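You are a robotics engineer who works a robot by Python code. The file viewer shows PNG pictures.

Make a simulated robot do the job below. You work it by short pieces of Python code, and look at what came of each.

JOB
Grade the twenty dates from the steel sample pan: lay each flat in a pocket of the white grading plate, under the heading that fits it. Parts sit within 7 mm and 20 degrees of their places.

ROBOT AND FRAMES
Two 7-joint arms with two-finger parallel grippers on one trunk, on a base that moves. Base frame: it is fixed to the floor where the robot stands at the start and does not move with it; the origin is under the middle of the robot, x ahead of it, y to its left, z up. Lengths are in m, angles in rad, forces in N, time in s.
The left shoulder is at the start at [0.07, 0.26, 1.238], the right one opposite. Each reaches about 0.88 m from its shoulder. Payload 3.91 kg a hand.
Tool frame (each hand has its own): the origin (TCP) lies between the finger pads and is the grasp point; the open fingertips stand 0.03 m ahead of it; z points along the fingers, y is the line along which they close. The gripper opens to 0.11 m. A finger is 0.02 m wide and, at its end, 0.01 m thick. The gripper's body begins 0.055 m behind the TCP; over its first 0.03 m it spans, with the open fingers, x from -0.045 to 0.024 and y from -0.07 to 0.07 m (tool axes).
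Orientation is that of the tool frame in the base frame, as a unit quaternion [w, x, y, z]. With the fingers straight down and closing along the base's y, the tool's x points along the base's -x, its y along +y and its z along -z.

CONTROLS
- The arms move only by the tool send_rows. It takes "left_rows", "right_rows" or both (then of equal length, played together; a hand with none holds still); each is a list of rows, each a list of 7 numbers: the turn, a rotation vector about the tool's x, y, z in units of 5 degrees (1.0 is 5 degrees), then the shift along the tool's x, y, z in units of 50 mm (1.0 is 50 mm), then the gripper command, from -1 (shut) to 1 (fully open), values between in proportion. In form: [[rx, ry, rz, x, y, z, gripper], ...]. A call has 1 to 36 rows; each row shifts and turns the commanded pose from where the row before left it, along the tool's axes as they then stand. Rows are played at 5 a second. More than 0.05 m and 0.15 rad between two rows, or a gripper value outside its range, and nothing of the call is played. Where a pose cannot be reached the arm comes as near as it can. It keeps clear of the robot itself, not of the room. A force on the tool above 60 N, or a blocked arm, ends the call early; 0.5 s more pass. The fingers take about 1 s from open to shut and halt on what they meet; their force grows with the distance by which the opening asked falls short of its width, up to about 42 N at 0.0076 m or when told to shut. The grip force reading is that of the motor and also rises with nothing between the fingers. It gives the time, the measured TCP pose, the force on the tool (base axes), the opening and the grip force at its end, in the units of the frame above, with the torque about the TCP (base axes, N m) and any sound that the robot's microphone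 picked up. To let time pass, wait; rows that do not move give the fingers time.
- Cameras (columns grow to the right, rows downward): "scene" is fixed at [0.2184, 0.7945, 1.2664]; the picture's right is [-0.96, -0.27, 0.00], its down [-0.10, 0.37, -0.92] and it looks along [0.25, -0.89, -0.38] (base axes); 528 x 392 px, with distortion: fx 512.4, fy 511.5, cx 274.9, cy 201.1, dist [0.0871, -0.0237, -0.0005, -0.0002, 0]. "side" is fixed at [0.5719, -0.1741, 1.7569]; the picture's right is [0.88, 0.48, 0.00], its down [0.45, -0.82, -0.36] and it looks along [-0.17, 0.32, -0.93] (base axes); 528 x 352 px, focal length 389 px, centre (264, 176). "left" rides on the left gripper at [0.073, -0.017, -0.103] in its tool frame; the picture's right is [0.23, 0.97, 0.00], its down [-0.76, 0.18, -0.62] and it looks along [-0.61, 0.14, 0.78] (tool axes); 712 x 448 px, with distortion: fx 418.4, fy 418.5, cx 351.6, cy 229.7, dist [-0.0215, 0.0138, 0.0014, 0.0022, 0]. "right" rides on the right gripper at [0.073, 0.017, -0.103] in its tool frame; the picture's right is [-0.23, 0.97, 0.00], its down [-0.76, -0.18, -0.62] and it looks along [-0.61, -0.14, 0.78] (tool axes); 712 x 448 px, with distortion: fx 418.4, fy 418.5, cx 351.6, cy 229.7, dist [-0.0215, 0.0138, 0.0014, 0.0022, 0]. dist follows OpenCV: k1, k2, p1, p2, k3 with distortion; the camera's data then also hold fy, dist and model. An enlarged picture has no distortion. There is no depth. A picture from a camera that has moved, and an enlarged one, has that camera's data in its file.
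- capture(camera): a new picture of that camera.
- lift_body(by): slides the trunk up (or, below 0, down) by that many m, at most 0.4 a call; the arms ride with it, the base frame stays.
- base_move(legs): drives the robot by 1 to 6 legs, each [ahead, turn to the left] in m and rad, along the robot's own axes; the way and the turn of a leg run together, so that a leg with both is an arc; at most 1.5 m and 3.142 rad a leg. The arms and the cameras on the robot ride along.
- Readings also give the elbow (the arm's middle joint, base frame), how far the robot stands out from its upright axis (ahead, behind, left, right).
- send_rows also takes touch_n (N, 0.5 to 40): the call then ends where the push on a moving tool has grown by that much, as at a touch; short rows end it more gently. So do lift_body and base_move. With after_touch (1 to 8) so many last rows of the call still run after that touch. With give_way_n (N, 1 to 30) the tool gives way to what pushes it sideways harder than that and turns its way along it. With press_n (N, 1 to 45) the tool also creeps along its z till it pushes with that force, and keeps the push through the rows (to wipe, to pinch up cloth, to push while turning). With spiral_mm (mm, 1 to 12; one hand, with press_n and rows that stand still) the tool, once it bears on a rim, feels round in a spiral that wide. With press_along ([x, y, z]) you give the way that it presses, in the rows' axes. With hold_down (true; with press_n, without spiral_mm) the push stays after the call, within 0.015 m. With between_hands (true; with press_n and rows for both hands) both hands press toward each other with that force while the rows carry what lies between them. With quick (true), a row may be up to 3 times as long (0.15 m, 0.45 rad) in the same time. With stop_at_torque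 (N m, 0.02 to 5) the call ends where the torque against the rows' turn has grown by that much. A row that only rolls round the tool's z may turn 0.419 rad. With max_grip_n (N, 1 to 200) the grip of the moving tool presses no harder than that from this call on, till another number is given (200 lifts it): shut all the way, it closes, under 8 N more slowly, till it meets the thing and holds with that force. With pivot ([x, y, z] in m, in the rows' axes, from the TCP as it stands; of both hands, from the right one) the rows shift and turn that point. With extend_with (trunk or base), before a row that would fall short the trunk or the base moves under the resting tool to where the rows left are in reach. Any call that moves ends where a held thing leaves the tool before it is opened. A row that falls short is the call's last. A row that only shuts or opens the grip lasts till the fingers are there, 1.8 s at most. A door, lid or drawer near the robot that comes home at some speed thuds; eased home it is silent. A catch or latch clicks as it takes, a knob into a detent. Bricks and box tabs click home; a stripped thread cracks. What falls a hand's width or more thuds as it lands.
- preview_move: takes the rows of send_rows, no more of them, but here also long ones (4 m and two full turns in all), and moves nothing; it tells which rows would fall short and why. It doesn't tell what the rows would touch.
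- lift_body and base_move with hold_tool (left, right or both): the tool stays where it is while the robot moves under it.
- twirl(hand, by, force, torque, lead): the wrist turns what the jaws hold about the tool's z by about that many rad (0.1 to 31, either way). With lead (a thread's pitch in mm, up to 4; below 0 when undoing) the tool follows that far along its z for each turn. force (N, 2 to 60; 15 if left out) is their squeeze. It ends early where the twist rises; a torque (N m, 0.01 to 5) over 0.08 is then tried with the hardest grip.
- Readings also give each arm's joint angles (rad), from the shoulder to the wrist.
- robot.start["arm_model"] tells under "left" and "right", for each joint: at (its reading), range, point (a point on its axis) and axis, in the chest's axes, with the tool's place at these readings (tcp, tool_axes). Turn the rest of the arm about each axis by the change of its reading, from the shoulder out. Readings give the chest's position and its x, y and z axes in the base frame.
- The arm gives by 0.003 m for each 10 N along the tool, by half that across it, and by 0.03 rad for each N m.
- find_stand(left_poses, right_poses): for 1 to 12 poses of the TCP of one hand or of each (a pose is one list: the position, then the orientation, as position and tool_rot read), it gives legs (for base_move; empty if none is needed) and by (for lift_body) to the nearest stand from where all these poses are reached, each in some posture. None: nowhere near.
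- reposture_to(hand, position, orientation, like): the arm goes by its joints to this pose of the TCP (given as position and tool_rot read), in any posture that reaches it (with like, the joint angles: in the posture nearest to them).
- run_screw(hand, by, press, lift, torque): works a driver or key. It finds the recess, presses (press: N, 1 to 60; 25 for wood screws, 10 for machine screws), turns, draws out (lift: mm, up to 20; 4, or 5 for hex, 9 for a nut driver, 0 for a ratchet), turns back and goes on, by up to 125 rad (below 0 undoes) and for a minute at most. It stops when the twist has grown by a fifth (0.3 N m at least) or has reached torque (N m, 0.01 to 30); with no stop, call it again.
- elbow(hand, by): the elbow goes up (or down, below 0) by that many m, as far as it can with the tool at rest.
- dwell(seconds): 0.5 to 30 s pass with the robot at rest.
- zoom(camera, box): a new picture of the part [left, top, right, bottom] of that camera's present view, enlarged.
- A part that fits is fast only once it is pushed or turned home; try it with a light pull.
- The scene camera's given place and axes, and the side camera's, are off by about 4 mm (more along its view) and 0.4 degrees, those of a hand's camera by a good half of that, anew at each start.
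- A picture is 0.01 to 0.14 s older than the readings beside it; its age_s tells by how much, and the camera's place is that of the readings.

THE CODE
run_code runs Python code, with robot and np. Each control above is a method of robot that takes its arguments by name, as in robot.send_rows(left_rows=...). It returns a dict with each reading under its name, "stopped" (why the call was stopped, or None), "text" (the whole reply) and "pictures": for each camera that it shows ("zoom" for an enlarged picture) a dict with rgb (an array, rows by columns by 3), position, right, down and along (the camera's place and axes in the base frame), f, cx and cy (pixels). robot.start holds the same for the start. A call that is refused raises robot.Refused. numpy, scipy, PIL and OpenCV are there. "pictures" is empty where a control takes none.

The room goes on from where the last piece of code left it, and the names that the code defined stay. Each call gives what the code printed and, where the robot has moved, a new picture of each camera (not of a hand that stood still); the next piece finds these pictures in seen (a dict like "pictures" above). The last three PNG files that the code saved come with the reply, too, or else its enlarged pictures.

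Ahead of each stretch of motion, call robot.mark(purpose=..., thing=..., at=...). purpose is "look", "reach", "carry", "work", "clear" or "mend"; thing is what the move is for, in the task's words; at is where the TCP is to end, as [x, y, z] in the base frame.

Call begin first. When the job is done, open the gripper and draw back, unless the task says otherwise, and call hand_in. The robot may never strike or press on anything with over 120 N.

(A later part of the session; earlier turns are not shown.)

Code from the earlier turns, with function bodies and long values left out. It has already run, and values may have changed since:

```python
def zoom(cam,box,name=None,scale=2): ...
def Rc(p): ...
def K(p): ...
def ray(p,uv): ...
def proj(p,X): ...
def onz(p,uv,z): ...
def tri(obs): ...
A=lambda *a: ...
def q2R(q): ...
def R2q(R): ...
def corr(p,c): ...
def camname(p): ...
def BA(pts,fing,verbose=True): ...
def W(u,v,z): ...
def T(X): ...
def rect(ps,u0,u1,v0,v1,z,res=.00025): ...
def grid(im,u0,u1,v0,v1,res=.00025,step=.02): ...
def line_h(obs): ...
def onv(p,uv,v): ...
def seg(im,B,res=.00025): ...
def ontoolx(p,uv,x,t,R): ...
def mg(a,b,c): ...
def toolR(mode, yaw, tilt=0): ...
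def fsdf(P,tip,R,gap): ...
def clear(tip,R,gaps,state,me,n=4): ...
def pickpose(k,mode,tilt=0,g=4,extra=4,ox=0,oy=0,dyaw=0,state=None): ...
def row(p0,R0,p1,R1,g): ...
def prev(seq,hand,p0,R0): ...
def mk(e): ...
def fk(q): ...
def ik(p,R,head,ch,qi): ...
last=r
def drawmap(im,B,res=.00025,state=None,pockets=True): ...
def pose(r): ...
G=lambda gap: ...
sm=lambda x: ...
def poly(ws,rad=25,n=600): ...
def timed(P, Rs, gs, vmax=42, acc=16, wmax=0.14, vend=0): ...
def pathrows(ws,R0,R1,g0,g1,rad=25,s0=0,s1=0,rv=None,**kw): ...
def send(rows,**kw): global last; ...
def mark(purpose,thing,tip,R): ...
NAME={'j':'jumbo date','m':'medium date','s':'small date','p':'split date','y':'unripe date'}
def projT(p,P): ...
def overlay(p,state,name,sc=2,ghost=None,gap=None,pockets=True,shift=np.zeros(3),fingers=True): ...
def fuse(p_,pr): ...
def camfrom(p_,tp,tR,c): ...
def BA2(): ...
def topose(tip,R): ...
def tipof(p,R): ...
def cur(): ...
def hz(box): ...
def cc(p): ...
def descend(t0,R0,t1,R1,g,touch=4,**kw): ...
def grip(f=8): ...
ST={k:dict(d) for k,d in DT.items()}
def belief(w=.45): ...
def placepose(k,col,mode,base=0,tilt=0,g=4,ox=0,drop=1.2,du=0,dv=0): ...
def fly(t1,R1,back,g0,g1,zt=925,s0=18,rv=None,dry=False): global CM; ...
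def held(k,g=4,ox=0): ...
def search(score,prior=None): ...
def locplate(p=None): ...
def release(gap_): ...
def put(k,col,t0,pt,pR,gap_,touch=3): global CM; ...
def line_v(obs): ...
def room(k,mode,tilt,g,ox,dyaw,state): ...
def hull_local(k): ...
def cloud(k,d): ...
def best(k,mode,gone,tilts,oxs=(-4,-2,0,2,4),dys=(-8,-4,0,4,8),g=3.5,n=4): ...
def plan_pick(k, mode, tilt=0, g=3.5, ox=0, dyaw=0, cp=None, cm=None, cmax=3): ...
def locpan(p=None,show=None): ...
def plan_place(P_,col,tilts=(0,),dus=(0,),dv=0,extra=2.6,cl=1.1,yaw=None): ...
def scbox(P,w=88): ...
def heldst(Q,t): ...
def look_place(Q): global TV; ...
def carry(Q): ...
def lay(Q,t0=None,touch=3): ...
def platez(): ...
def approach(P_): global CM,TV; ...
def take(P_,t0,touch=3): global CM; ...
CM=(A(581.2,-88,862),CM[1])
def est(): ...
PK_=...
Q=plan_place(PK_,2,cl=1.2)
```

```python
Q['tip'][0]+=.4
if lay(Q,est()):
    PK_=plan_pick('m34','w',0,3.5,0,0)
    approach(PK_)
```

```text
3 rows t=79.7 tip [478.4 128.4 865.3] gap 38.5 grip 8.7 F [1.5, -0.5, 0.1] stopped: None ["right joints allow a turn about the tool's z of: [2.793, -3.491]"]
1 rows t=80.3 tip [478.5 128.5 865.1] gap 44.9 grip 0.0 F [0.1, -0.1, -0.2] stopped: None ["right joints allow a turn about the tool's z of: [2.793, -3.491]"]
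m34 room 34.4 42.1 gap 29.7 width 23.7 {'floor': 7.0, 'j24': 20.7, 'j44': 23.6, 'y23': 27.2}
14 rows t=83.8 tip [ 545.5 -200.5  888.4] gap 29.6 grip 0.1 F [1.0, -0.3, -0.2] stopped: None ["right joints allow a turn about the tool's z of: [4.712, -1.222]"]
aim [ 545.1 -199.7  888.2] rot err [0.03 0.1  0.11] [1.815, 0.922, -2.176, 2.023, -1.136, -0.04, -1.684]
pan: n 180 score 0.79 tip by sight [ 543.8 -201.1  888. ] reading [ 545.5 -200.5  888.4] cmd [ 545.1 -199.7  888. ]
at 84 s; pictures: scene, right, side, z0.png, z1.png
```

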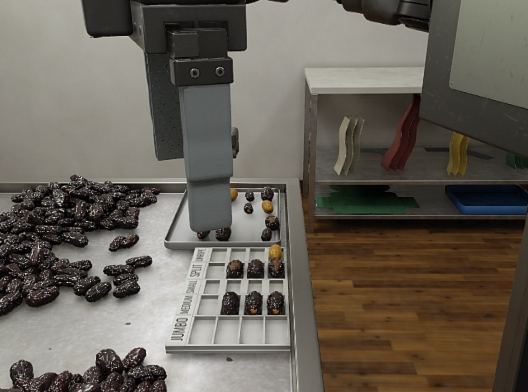

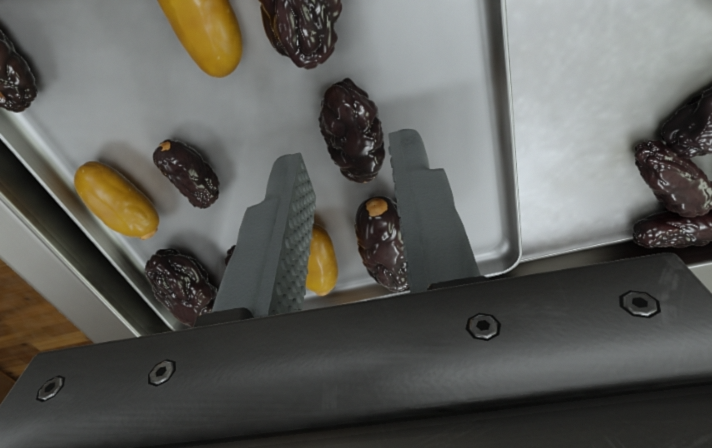

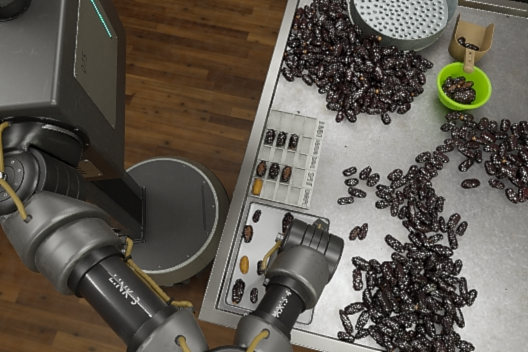

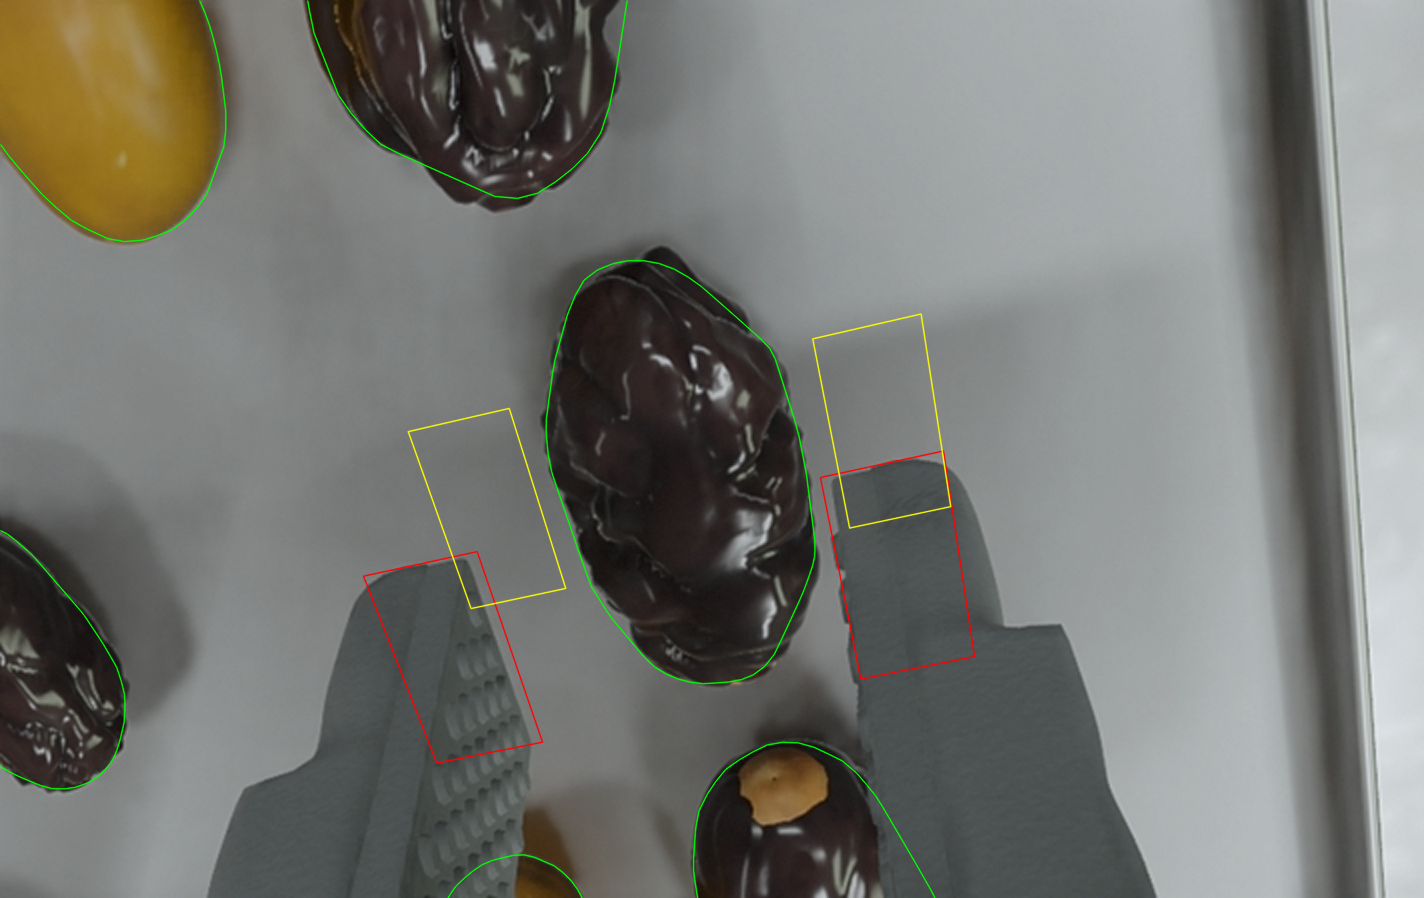

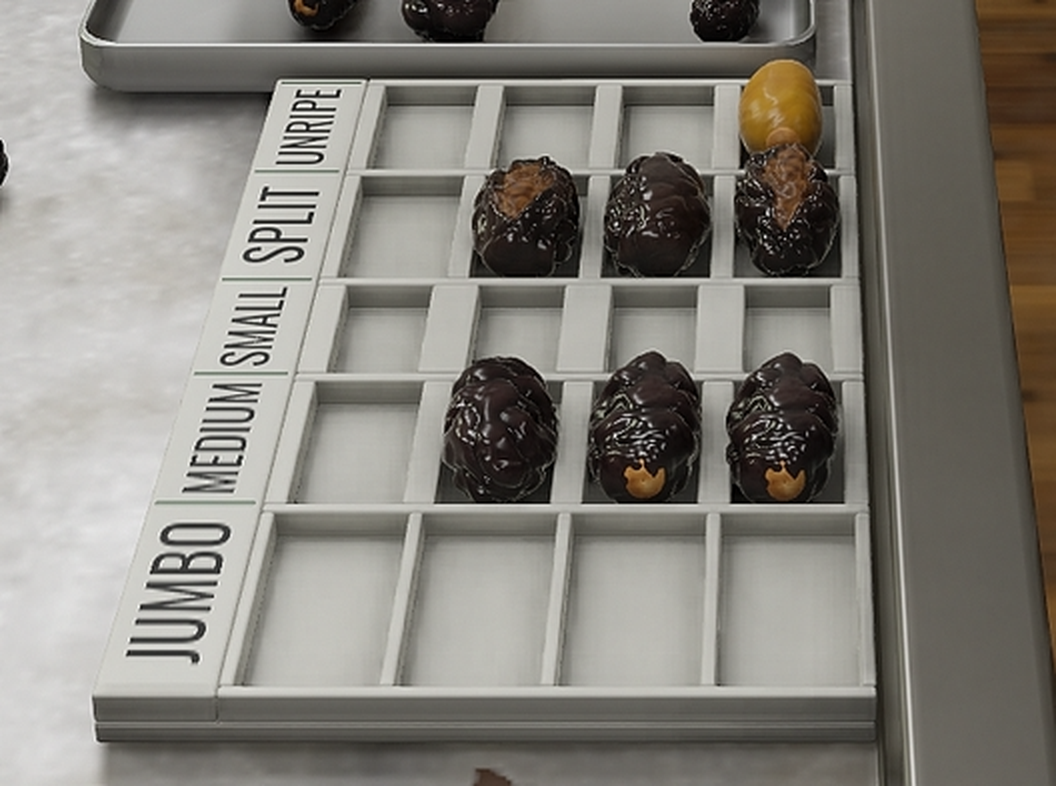

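```python
ST['m45'].update(u=480,v=127); ST['m15'].update(u=448.7,v=127.5)
PK_=plan_pick('m34','w',14,3.3,0,0,cp=2.2)
Q=plan_place(PK_,3,(12,14,16,18),(0,1),extra=2)
if take(PK_,est()):
    carry(Q); overlay(zoom('scene',scbox(Q['tip'])),heldst(Q,TV),'z1.png')
```

```text
m34 room 32.2 77.1 gap 28.7 width 23.5 {'floor': 1.9, 'j24': 20.7, 'j44': 23.6, 'y23': 27.7}
place m34 3 above floor 6.0 tilt 16 du 0 {'m45': 1.1, 'plate': 1.3, 'm15': 28.6}
6 rows t=85.5 tip [ 543.9 -200.3  863.1] gap 29.6 grip 0.0 F [0.5, -0.8, -0.3] stopped: None ["right joints allow a turn about the tool's z of: [4.887, -1.222]"]
1 rows t=86.6 tip [ 543.6 -200.4  863.5] gap 19.3 grip 6.1 F [1.3, 0.2, 0.0] stopped: None ["right joints allow a turn about the tool's z of: [4.887, -1.222]"]
12 rows t=89.5 tip [512.6 126.2 884.8] gap 19.2 grip 6.6 F [-0.2, 0.7, -0.2] stopped: None ["right joints allow a turn about the tool's z of: [4.712, -1.745]"]
aim [513.  126.5 884.4] rot err [-0.05  0.03 -0.1 ] [1.641, 0.072, -2.007, 1.274, -1.171, 0.468, -1.566]
plate: n 92 score 0.63 tip by sight [512.  125.3 883.9] reading [512.6 126.2 884.8] cmd [513.  126.5 884.4]
at 90 s; pictures: scene, right, side, z2.png, z0.png, z1.png
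```

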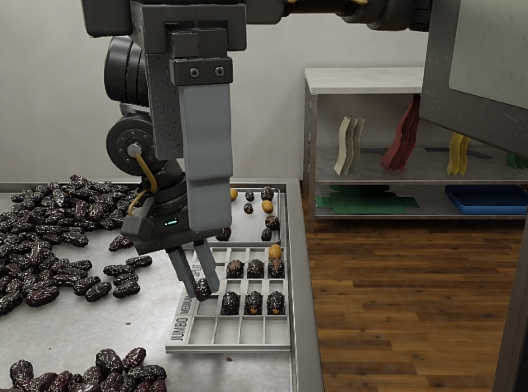

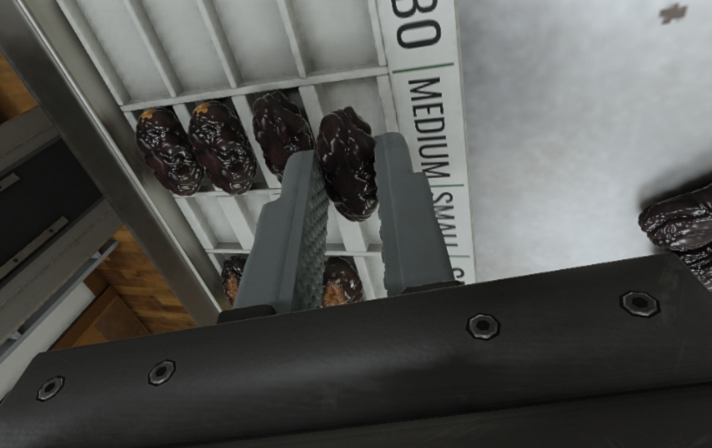

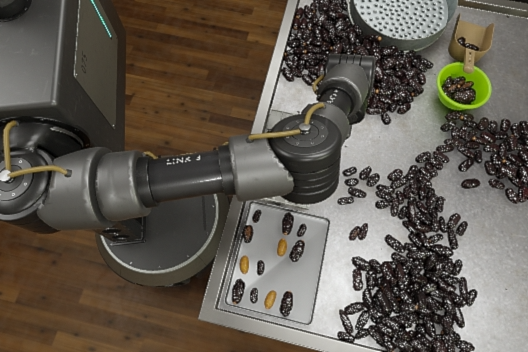

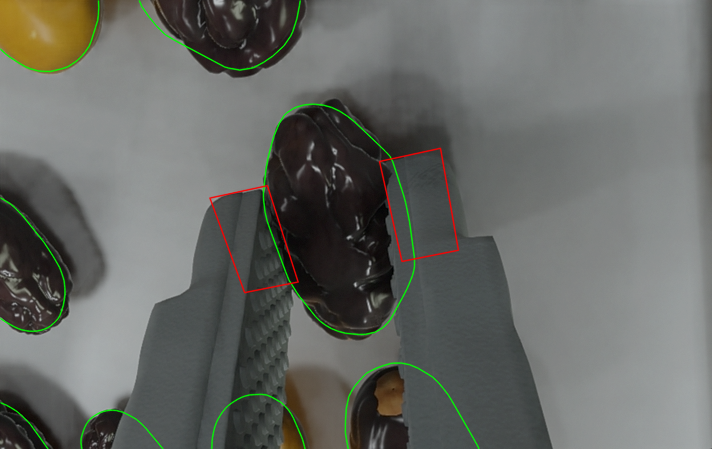

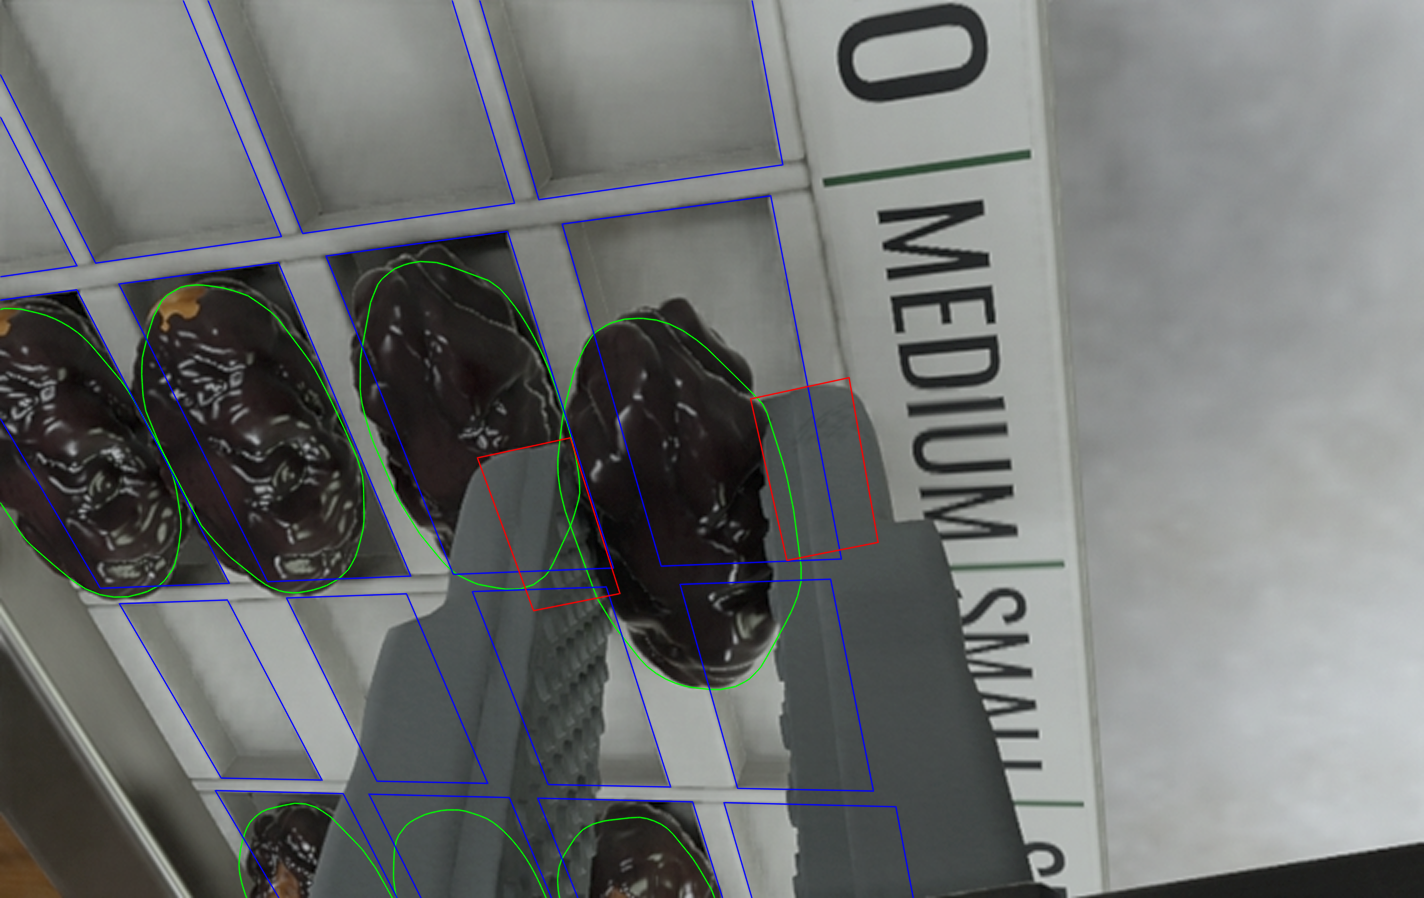

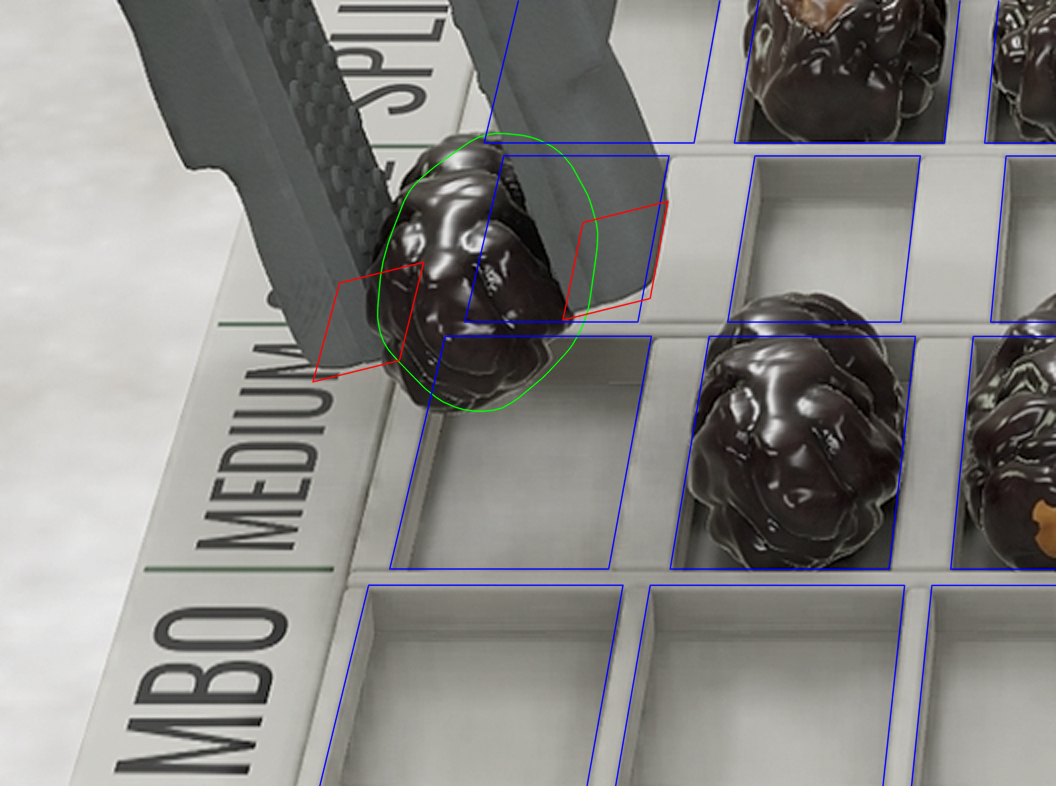

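```python
Q['gap']=25; Q['tip']+=[0,-.8,-.3]
print(lay(Q,est())); overlay(hz([150,20,570,284]),ST,'z0.png')
best('s11','w',[],(0,5,10),g=3.2); best('s11','e',[],(0,),dys=(10,15,20))
```

```text
3 rows t=90.6 tip [510.4 126.3 870.8] gap 19.2 grip 6.0 F [-0.6, -1.0, 0.0] stopped: None ["right joints allow a turn about the tool's z of: [4.712, -1.745]"]
1 rows t=91.1 tip [510.3 126.5 870.8] gap 25.5 grip 0.1 F [-0.5, -0.3, 0.2] stopped: None ["right joints allow a turn about the tool's z of: [4.712, -1.745]"]
True
s11 w [] [(0, 0, 4, 41.7, 0.7), (0, 4, 0, 40.8, 0.8), (0, 2, 4, 41.6, 0.8), (0, 0, 8, 41.4, 0.8)]
s11 e [] [(0, -4, 15, 2.7, 2.5), (0, -2, 20, 2.5, 3.4), (0, -4, 20, 2.0, 72.5), (0, -4, 10, 3.3, -1.2)]
at 91 s; pictures: scene, right, side, z1.png, z0.png
```

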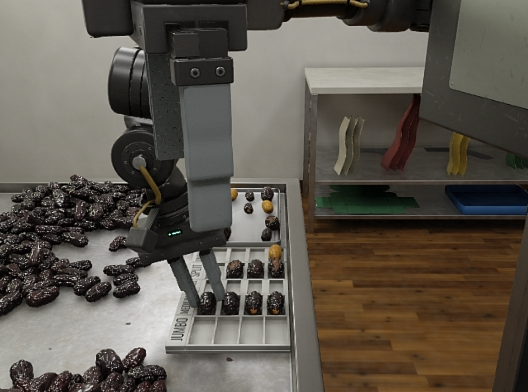

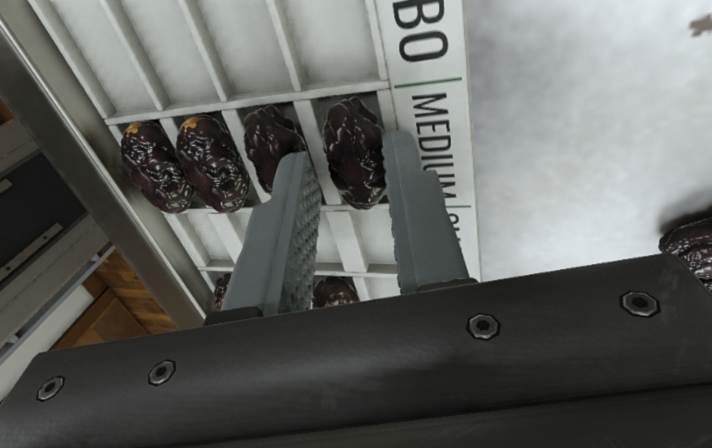

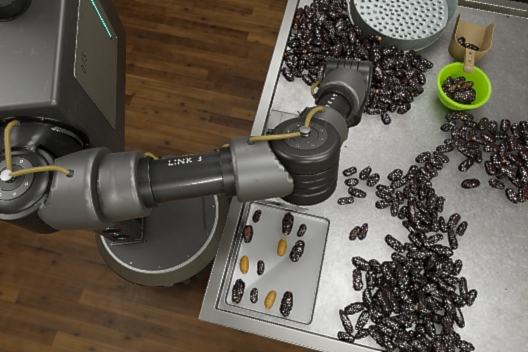

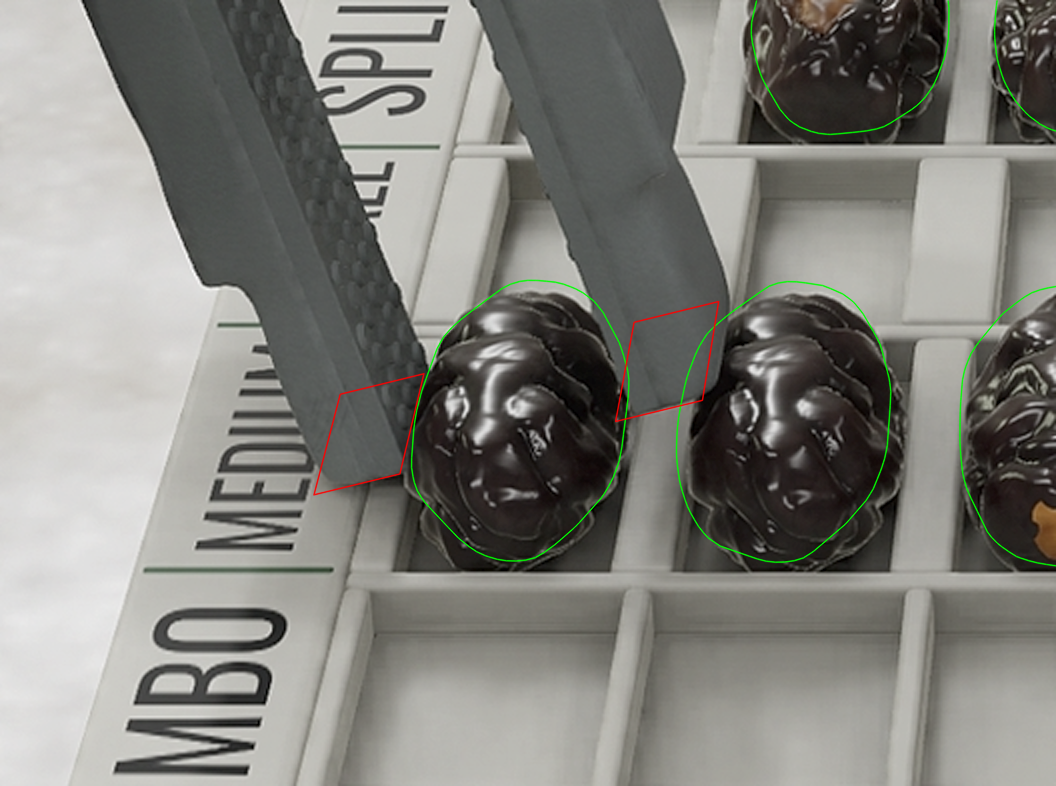

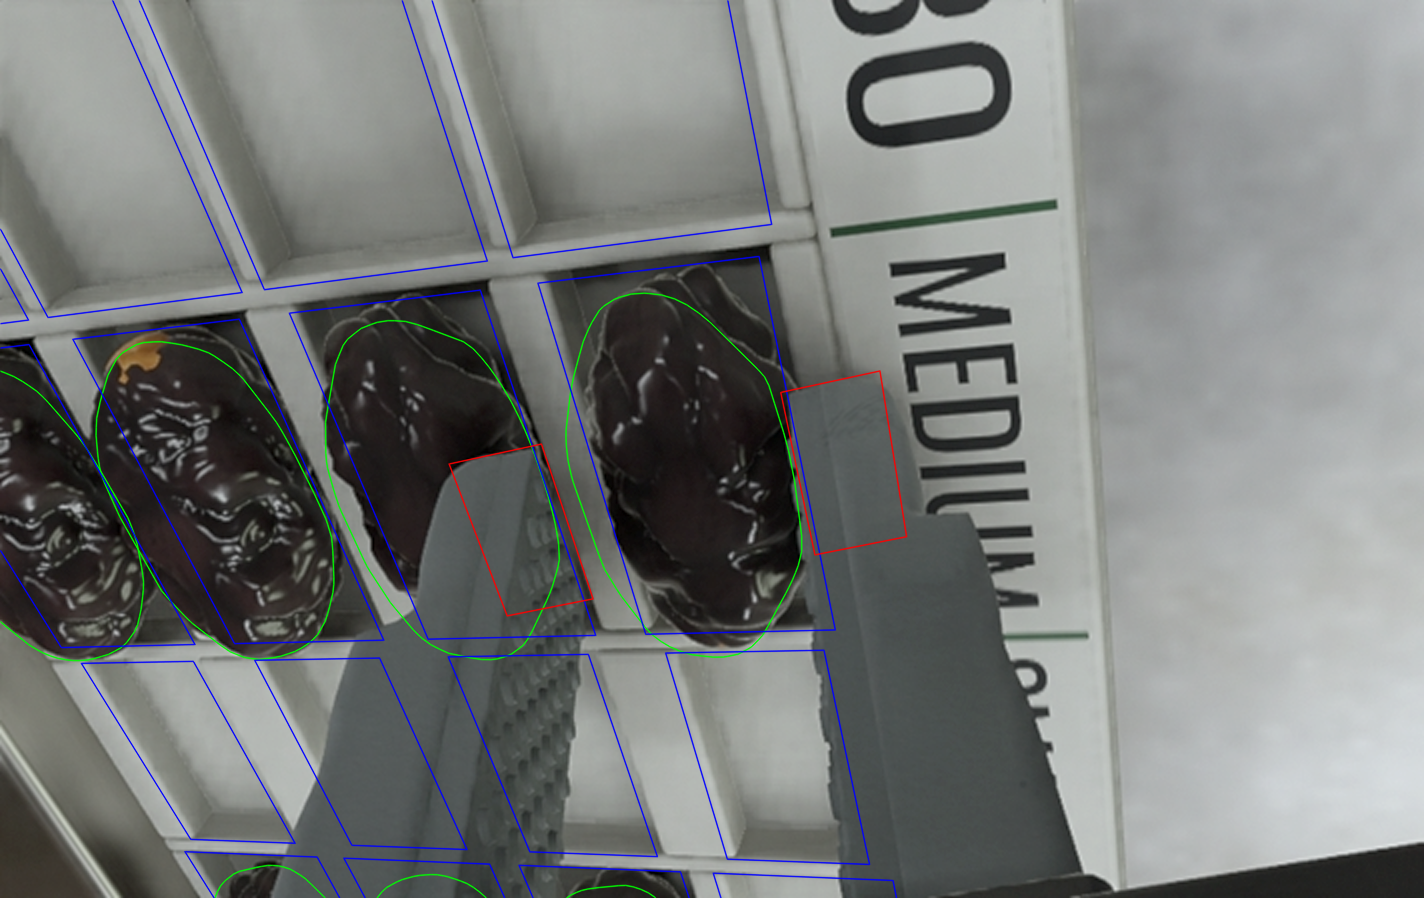

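```python
ST['m45']['u']=479
def approach(P_,back=26):
    global TV,CM
    mark('reach',NAME[P_['k'][0]],P_['tip'],P_['R'])
    r=fly(P_['tip'],P_['R'],back,G(last['right_finger_gap']*1e3),G(P_['gap']),zt=918,s0=20)
    if r is None: return
    CM[0][2]=.3*CM[0][2]+.7*(cur()[0][2]-.5)
    TV=locpan(); sh=cur()[0]-TV
    overlay(hz([190,30,530,244]),ST,'z0.png',ghost=(P_['tip']+sh,P_['R']),shift=sh)
    zoom('scene',[165,235,305,360],'z1.png',1.5)
PK_=plan_pick('s11','w',0,3.2,0,4,cm=0,cp=3)
approach(PK_,15); _=locplate()
overlay(zoom('scene',scbox(PK_['tip'],60)),ST,'z2.png',ghost=(PK_['tip'],PK_['R']))
```

```text
s11 room 41.7 0.7 gap 20.9 width 17.9 {'panwall': 0.7, 'floor': 4.9, 'p21': 14.5, 'rim': 15.2}
10 rows t=93.6 tip [435.5 -84.7 875.1] gap 22.3 grip 0.1 F [0.0, -0.1, 0.1] stopped: None ["right joints allow a turn about the tool's z of: [4.014, -1.92]"]
aim [435.4 -83.9 875.1] rot err [ 0.   -0.18  0.05] [1.681, 0.571, -2.051, 2.297, -1.192, -0.199, -1.068]
pan: n 202 score 0.57 tip by sight [435.1 -86.  874.3] reading [435.5 -84.7 875.1] cmd [435.4 -83.9 874.8]
plate: n 3 score 0.97 tip by sight [435.4 -83.9 877.3] reading [435.5 -84.7 875.1] cmd [435.4 -83.9 874.8]
at 94 s; pictures: scene, right, side, z0.png, z1.png, z2.png
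```

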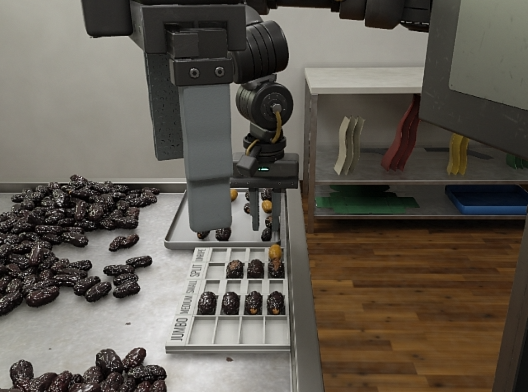

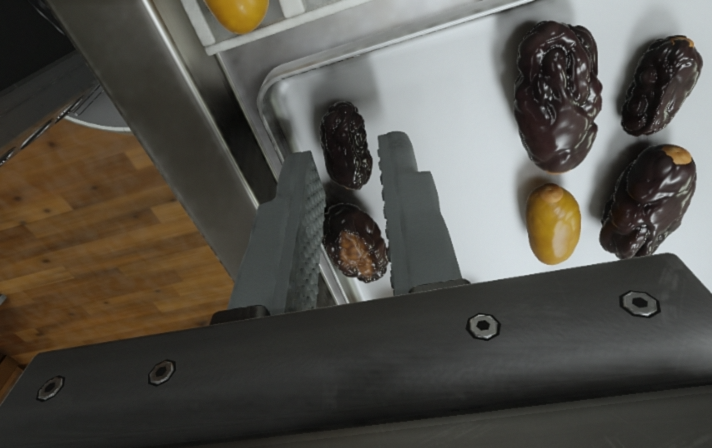

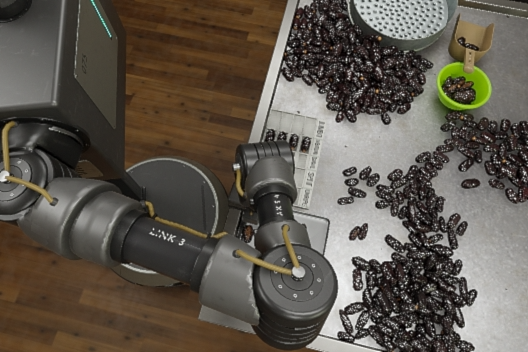

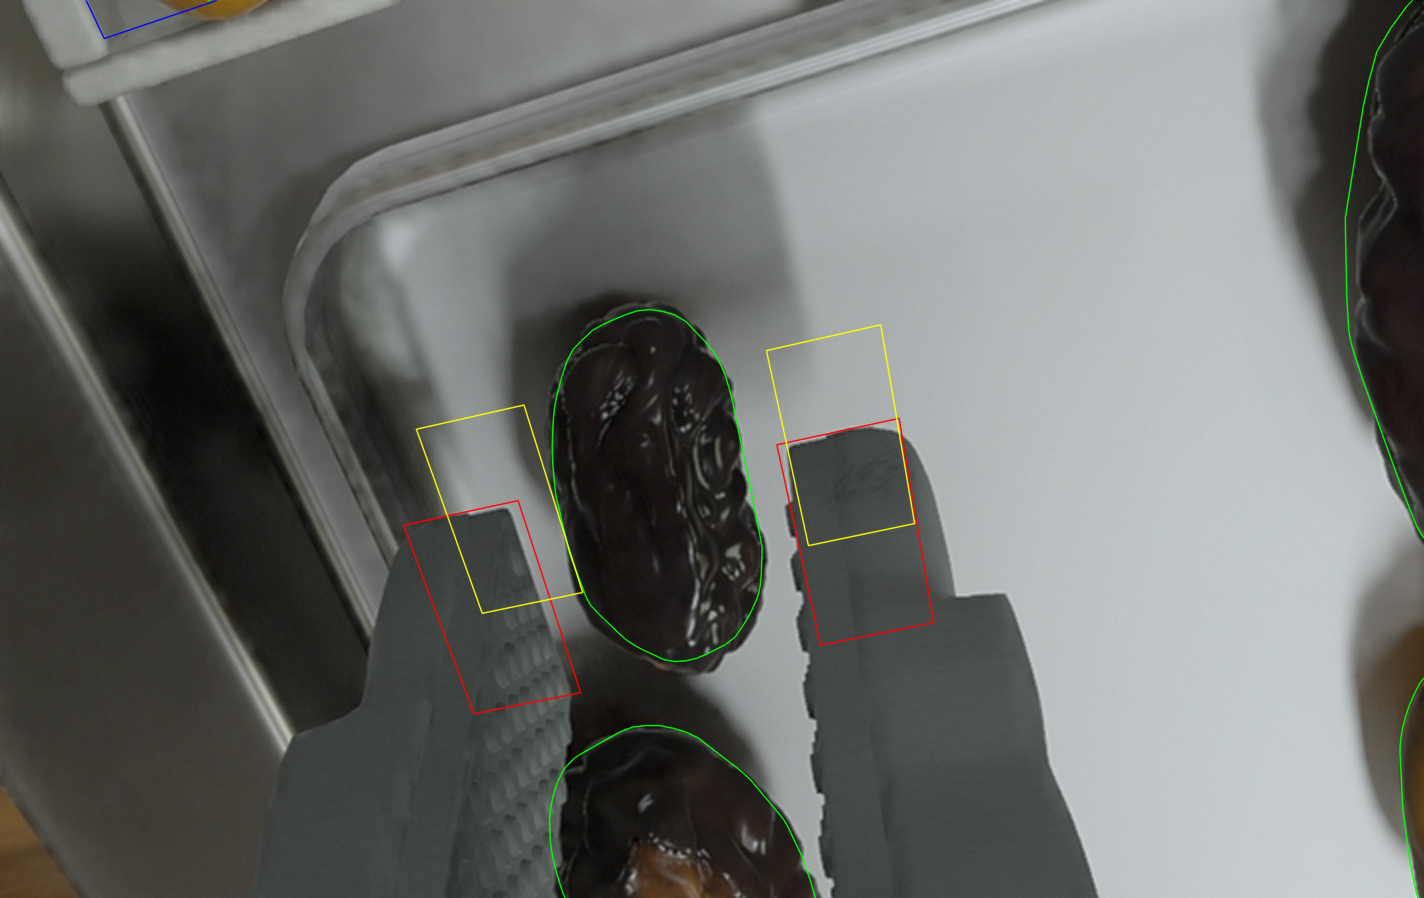

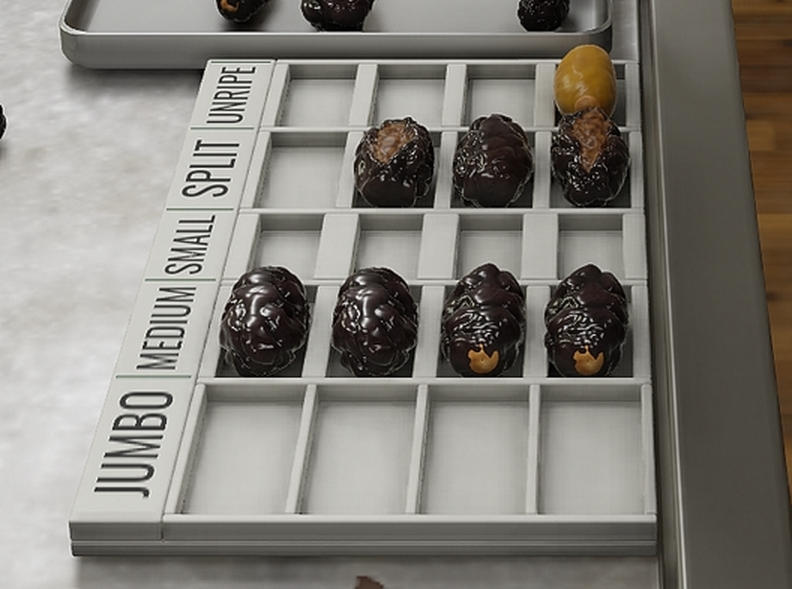

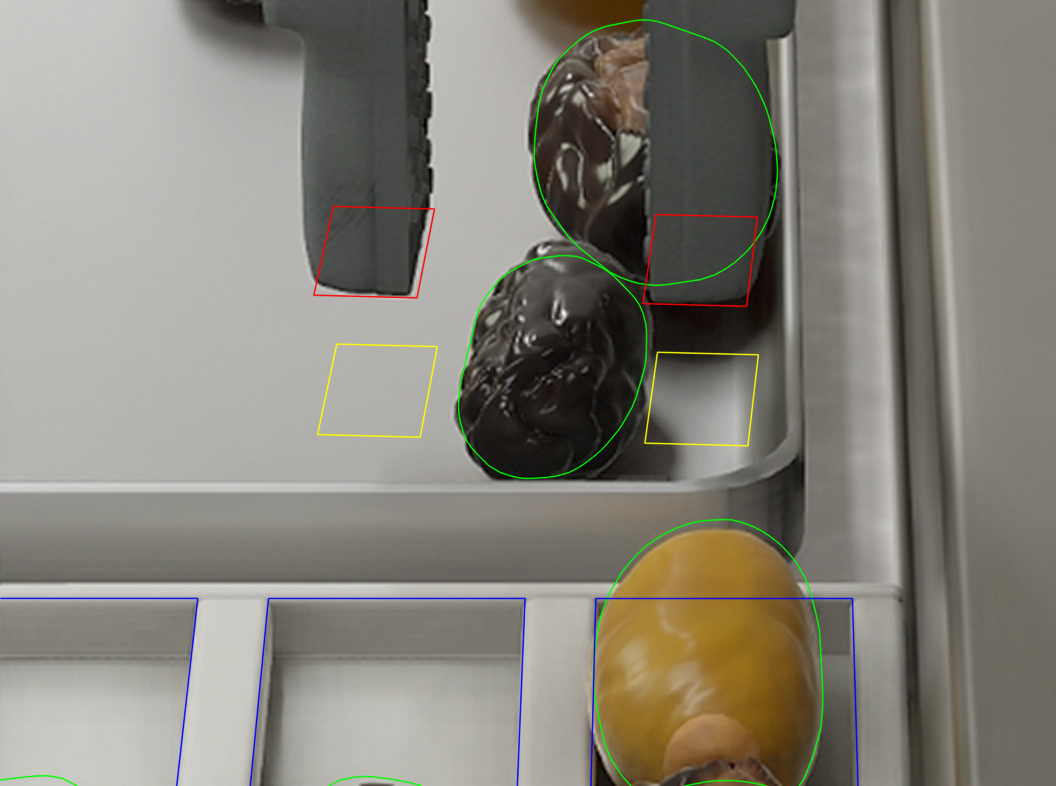

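```python
PK_['tip'][0]=435.9; PK_['gap']=20.9
Q=plan_place(PK_,0,(0,4,8),(1,1.5,2,2.5),extra=1.2,cl=.6)
ok=take(PK_,A(435.4,-84.8,875.0)); print(ok)
overlay(zoom('scene',scbox(PK_['tip'],60)),ST,'z1.png')
```

```text
place s11 0 above floor 11.0 tilt 8 du 2.5 {'rim': 0.6, 'plate': 7.3, 'p22': 15.3, 'm15': 15.8}
3 rows t=94.7 tip [436.4 -84.  861. ] gap 22.3 grip 0.1 F [0.8, 0.4, 0.4] stopped: None ["right joints allow a turn about the tool's z of: [4.014, -1.92]"]
1 rows t=95.8 tip [435.2 -83.4 860.3] gap 14.2 grip 6.9 F [-0.2, -0.8, -0.5] stopped: None ["right joints allow a turn about the tool's z of: [4.014, -1.92]"]
True
at 96 s; pictures: scene, right, side, z2.png, z1.png
```

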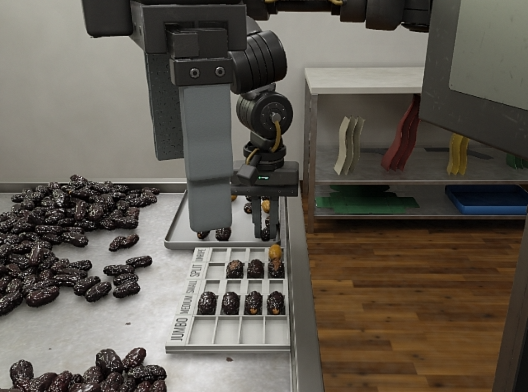

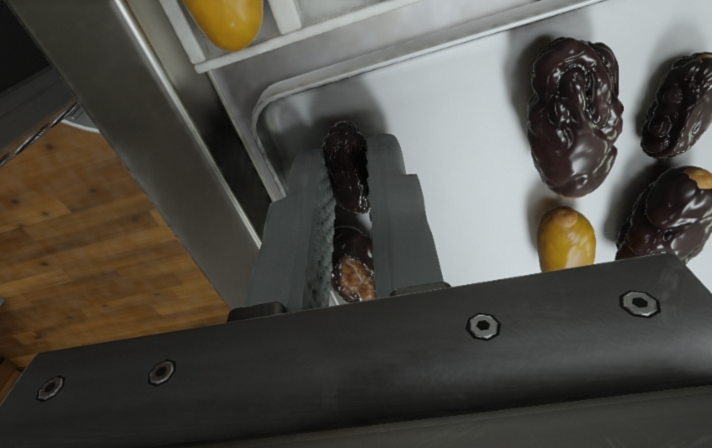

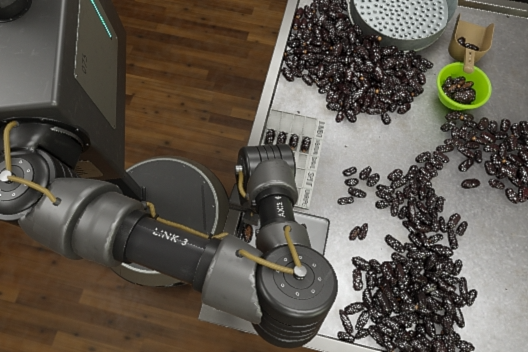

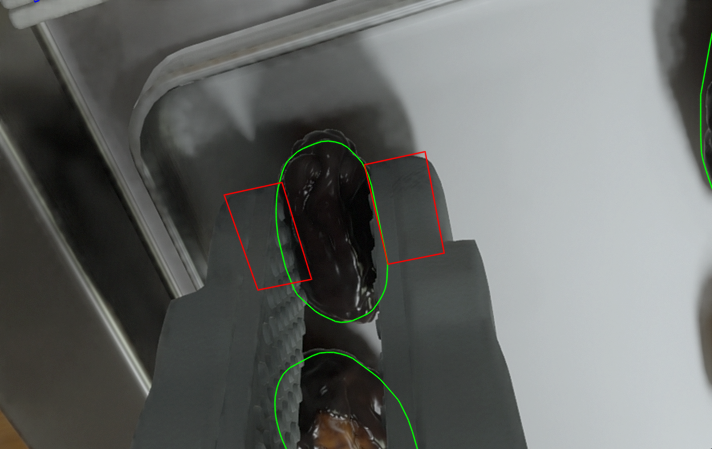

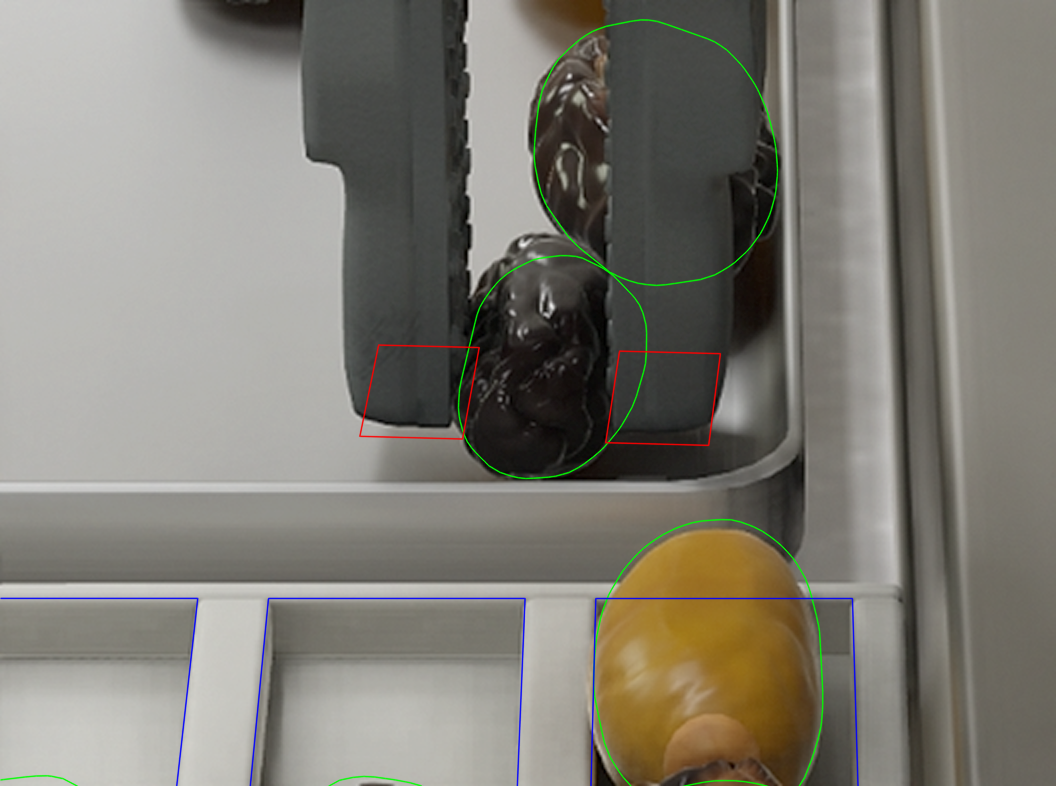

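```python
PK_['w']=15.2; PK_['c']=A(.2,0,-3.0)
Q=plan_place(PK_,0,(0,),(2.1,),extra=2.7,cl=.9,yaw=0)
Q['tip'][2]+=.3
carry(Q); overlay(zoom('scene',scbox(Q['tip'],60)),heldst(Q,TV),'z1.png',ghost=(Q['tip'],Q['R']))
```

```text
place s11 0 above floor 2.0 tilt 0 du 2.1 {'plate': 0.9, 'rim': 1.0, 'p22': 13.8, 'm33': 15.0}
9 rows t=98.0 tip [419.1  84.4 877.2] gap 14.2 grip 7.2 F [0.2, -0.1, -0.4] stopped: None ["right joints allow a turn about the tool's z of: [4.014, -2.094]"]
aim [419.1  81.9 879. ] rot err [ 0.13 -0.18  0.09] [1.669, 0.124, -1.969, 1.948, -1.175, -0.044, -0.995]
plate: n 171 score 0.77 tip by sight [419.7  82.9 877.3] reading [419.1  84.4 877.2] cmd [419.1  81.9 879. ]
at 98 s; pictures: scene, right, side, z0.png, z1.png
```

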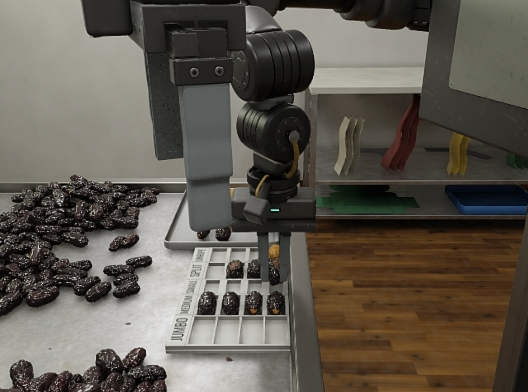

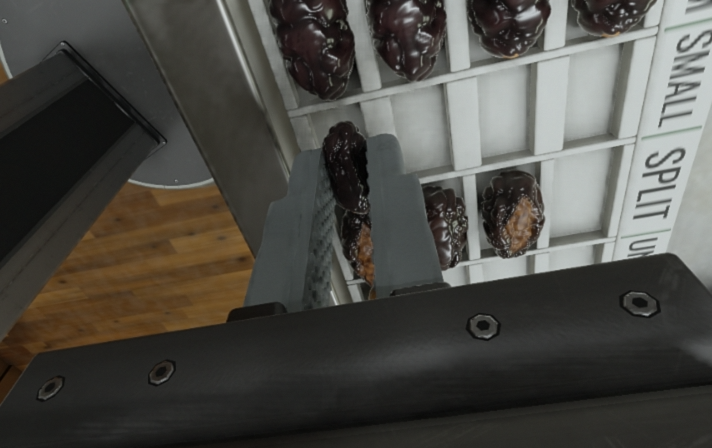

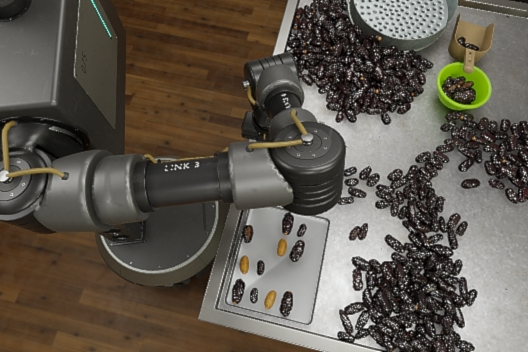

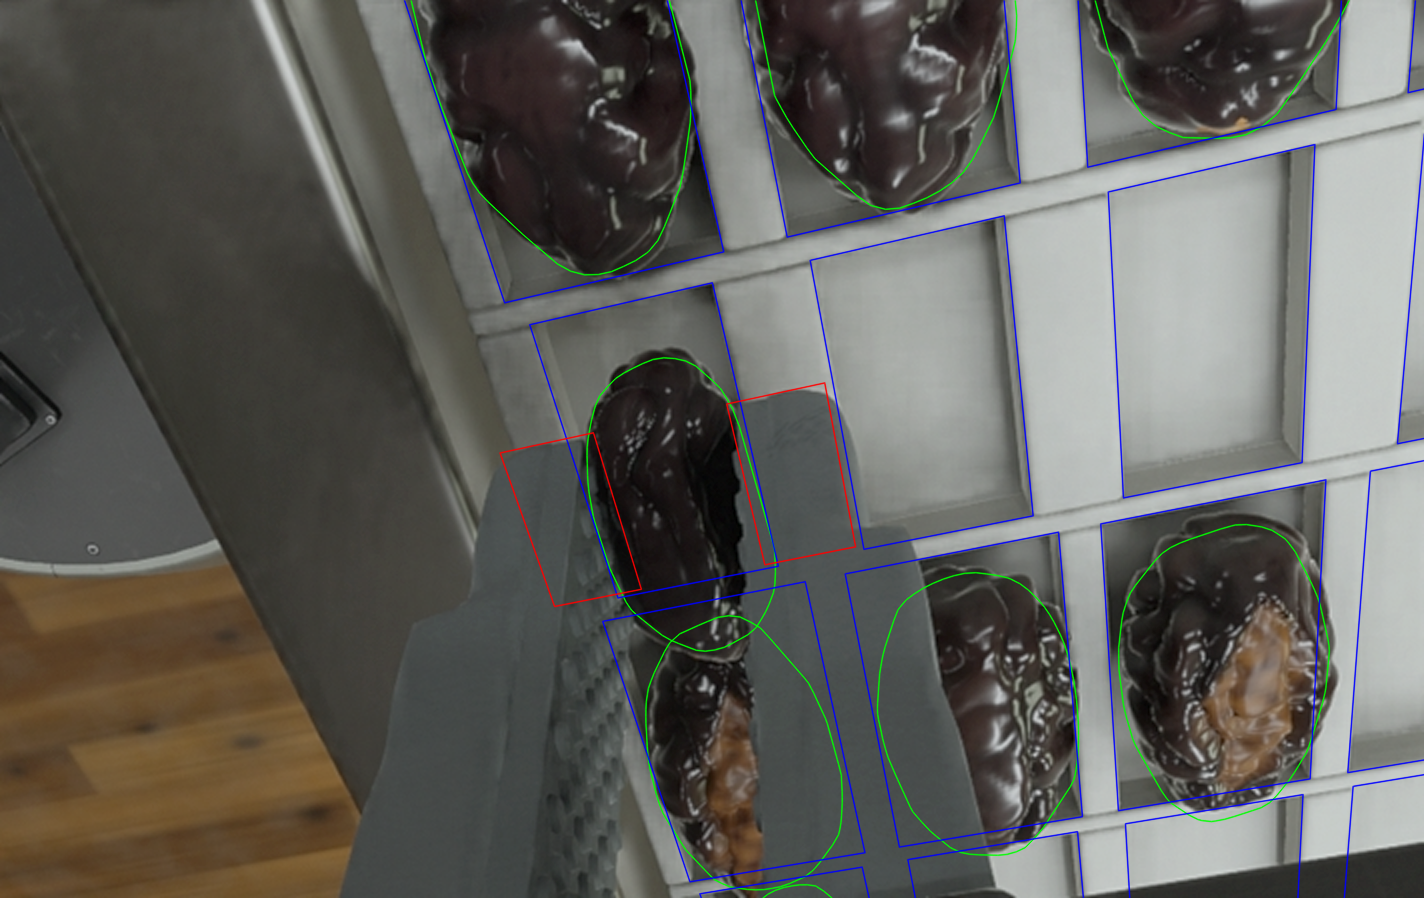

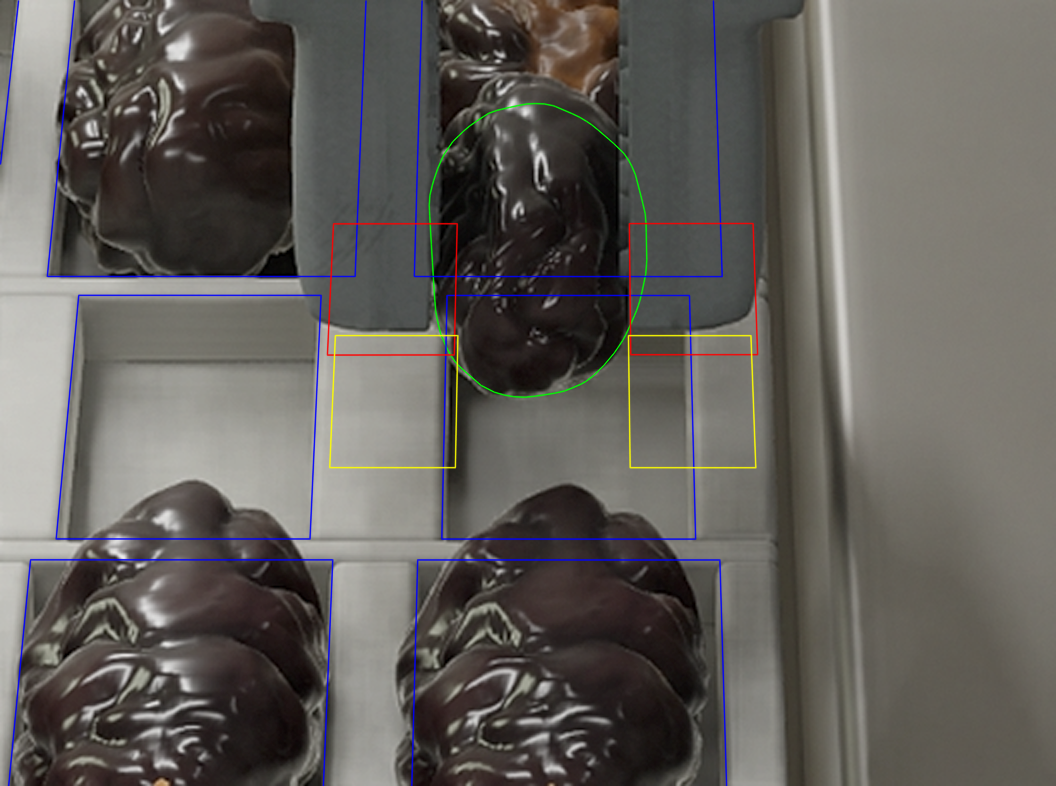

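```python
Q['gap']=18.3
print(lay(Q,A(419.8,82.8,877.8))); overlay(hz([150,20,570,284]),ST,'z0.png')
```

```text
3 rows t=99.1 tip [418.3  83.5 866.5] gap 14.2 grip 7.4 F [-0.6, -0.2, -1.1] stopped: None ["right joints allow a turn about the tool's z of: [4.014, -2.094]"]
1 rows t=99.6 tip [418.5  83.6 866.4] gap 18.5 grip 0.1 F [-0.3, -0.5, 0.1] stopped: None ["right joints allow a turn about the tool's z of: [4.014, -2.094]"]
True
at 100 s; pictures: scene, right, side, z1.png, z0.png
```

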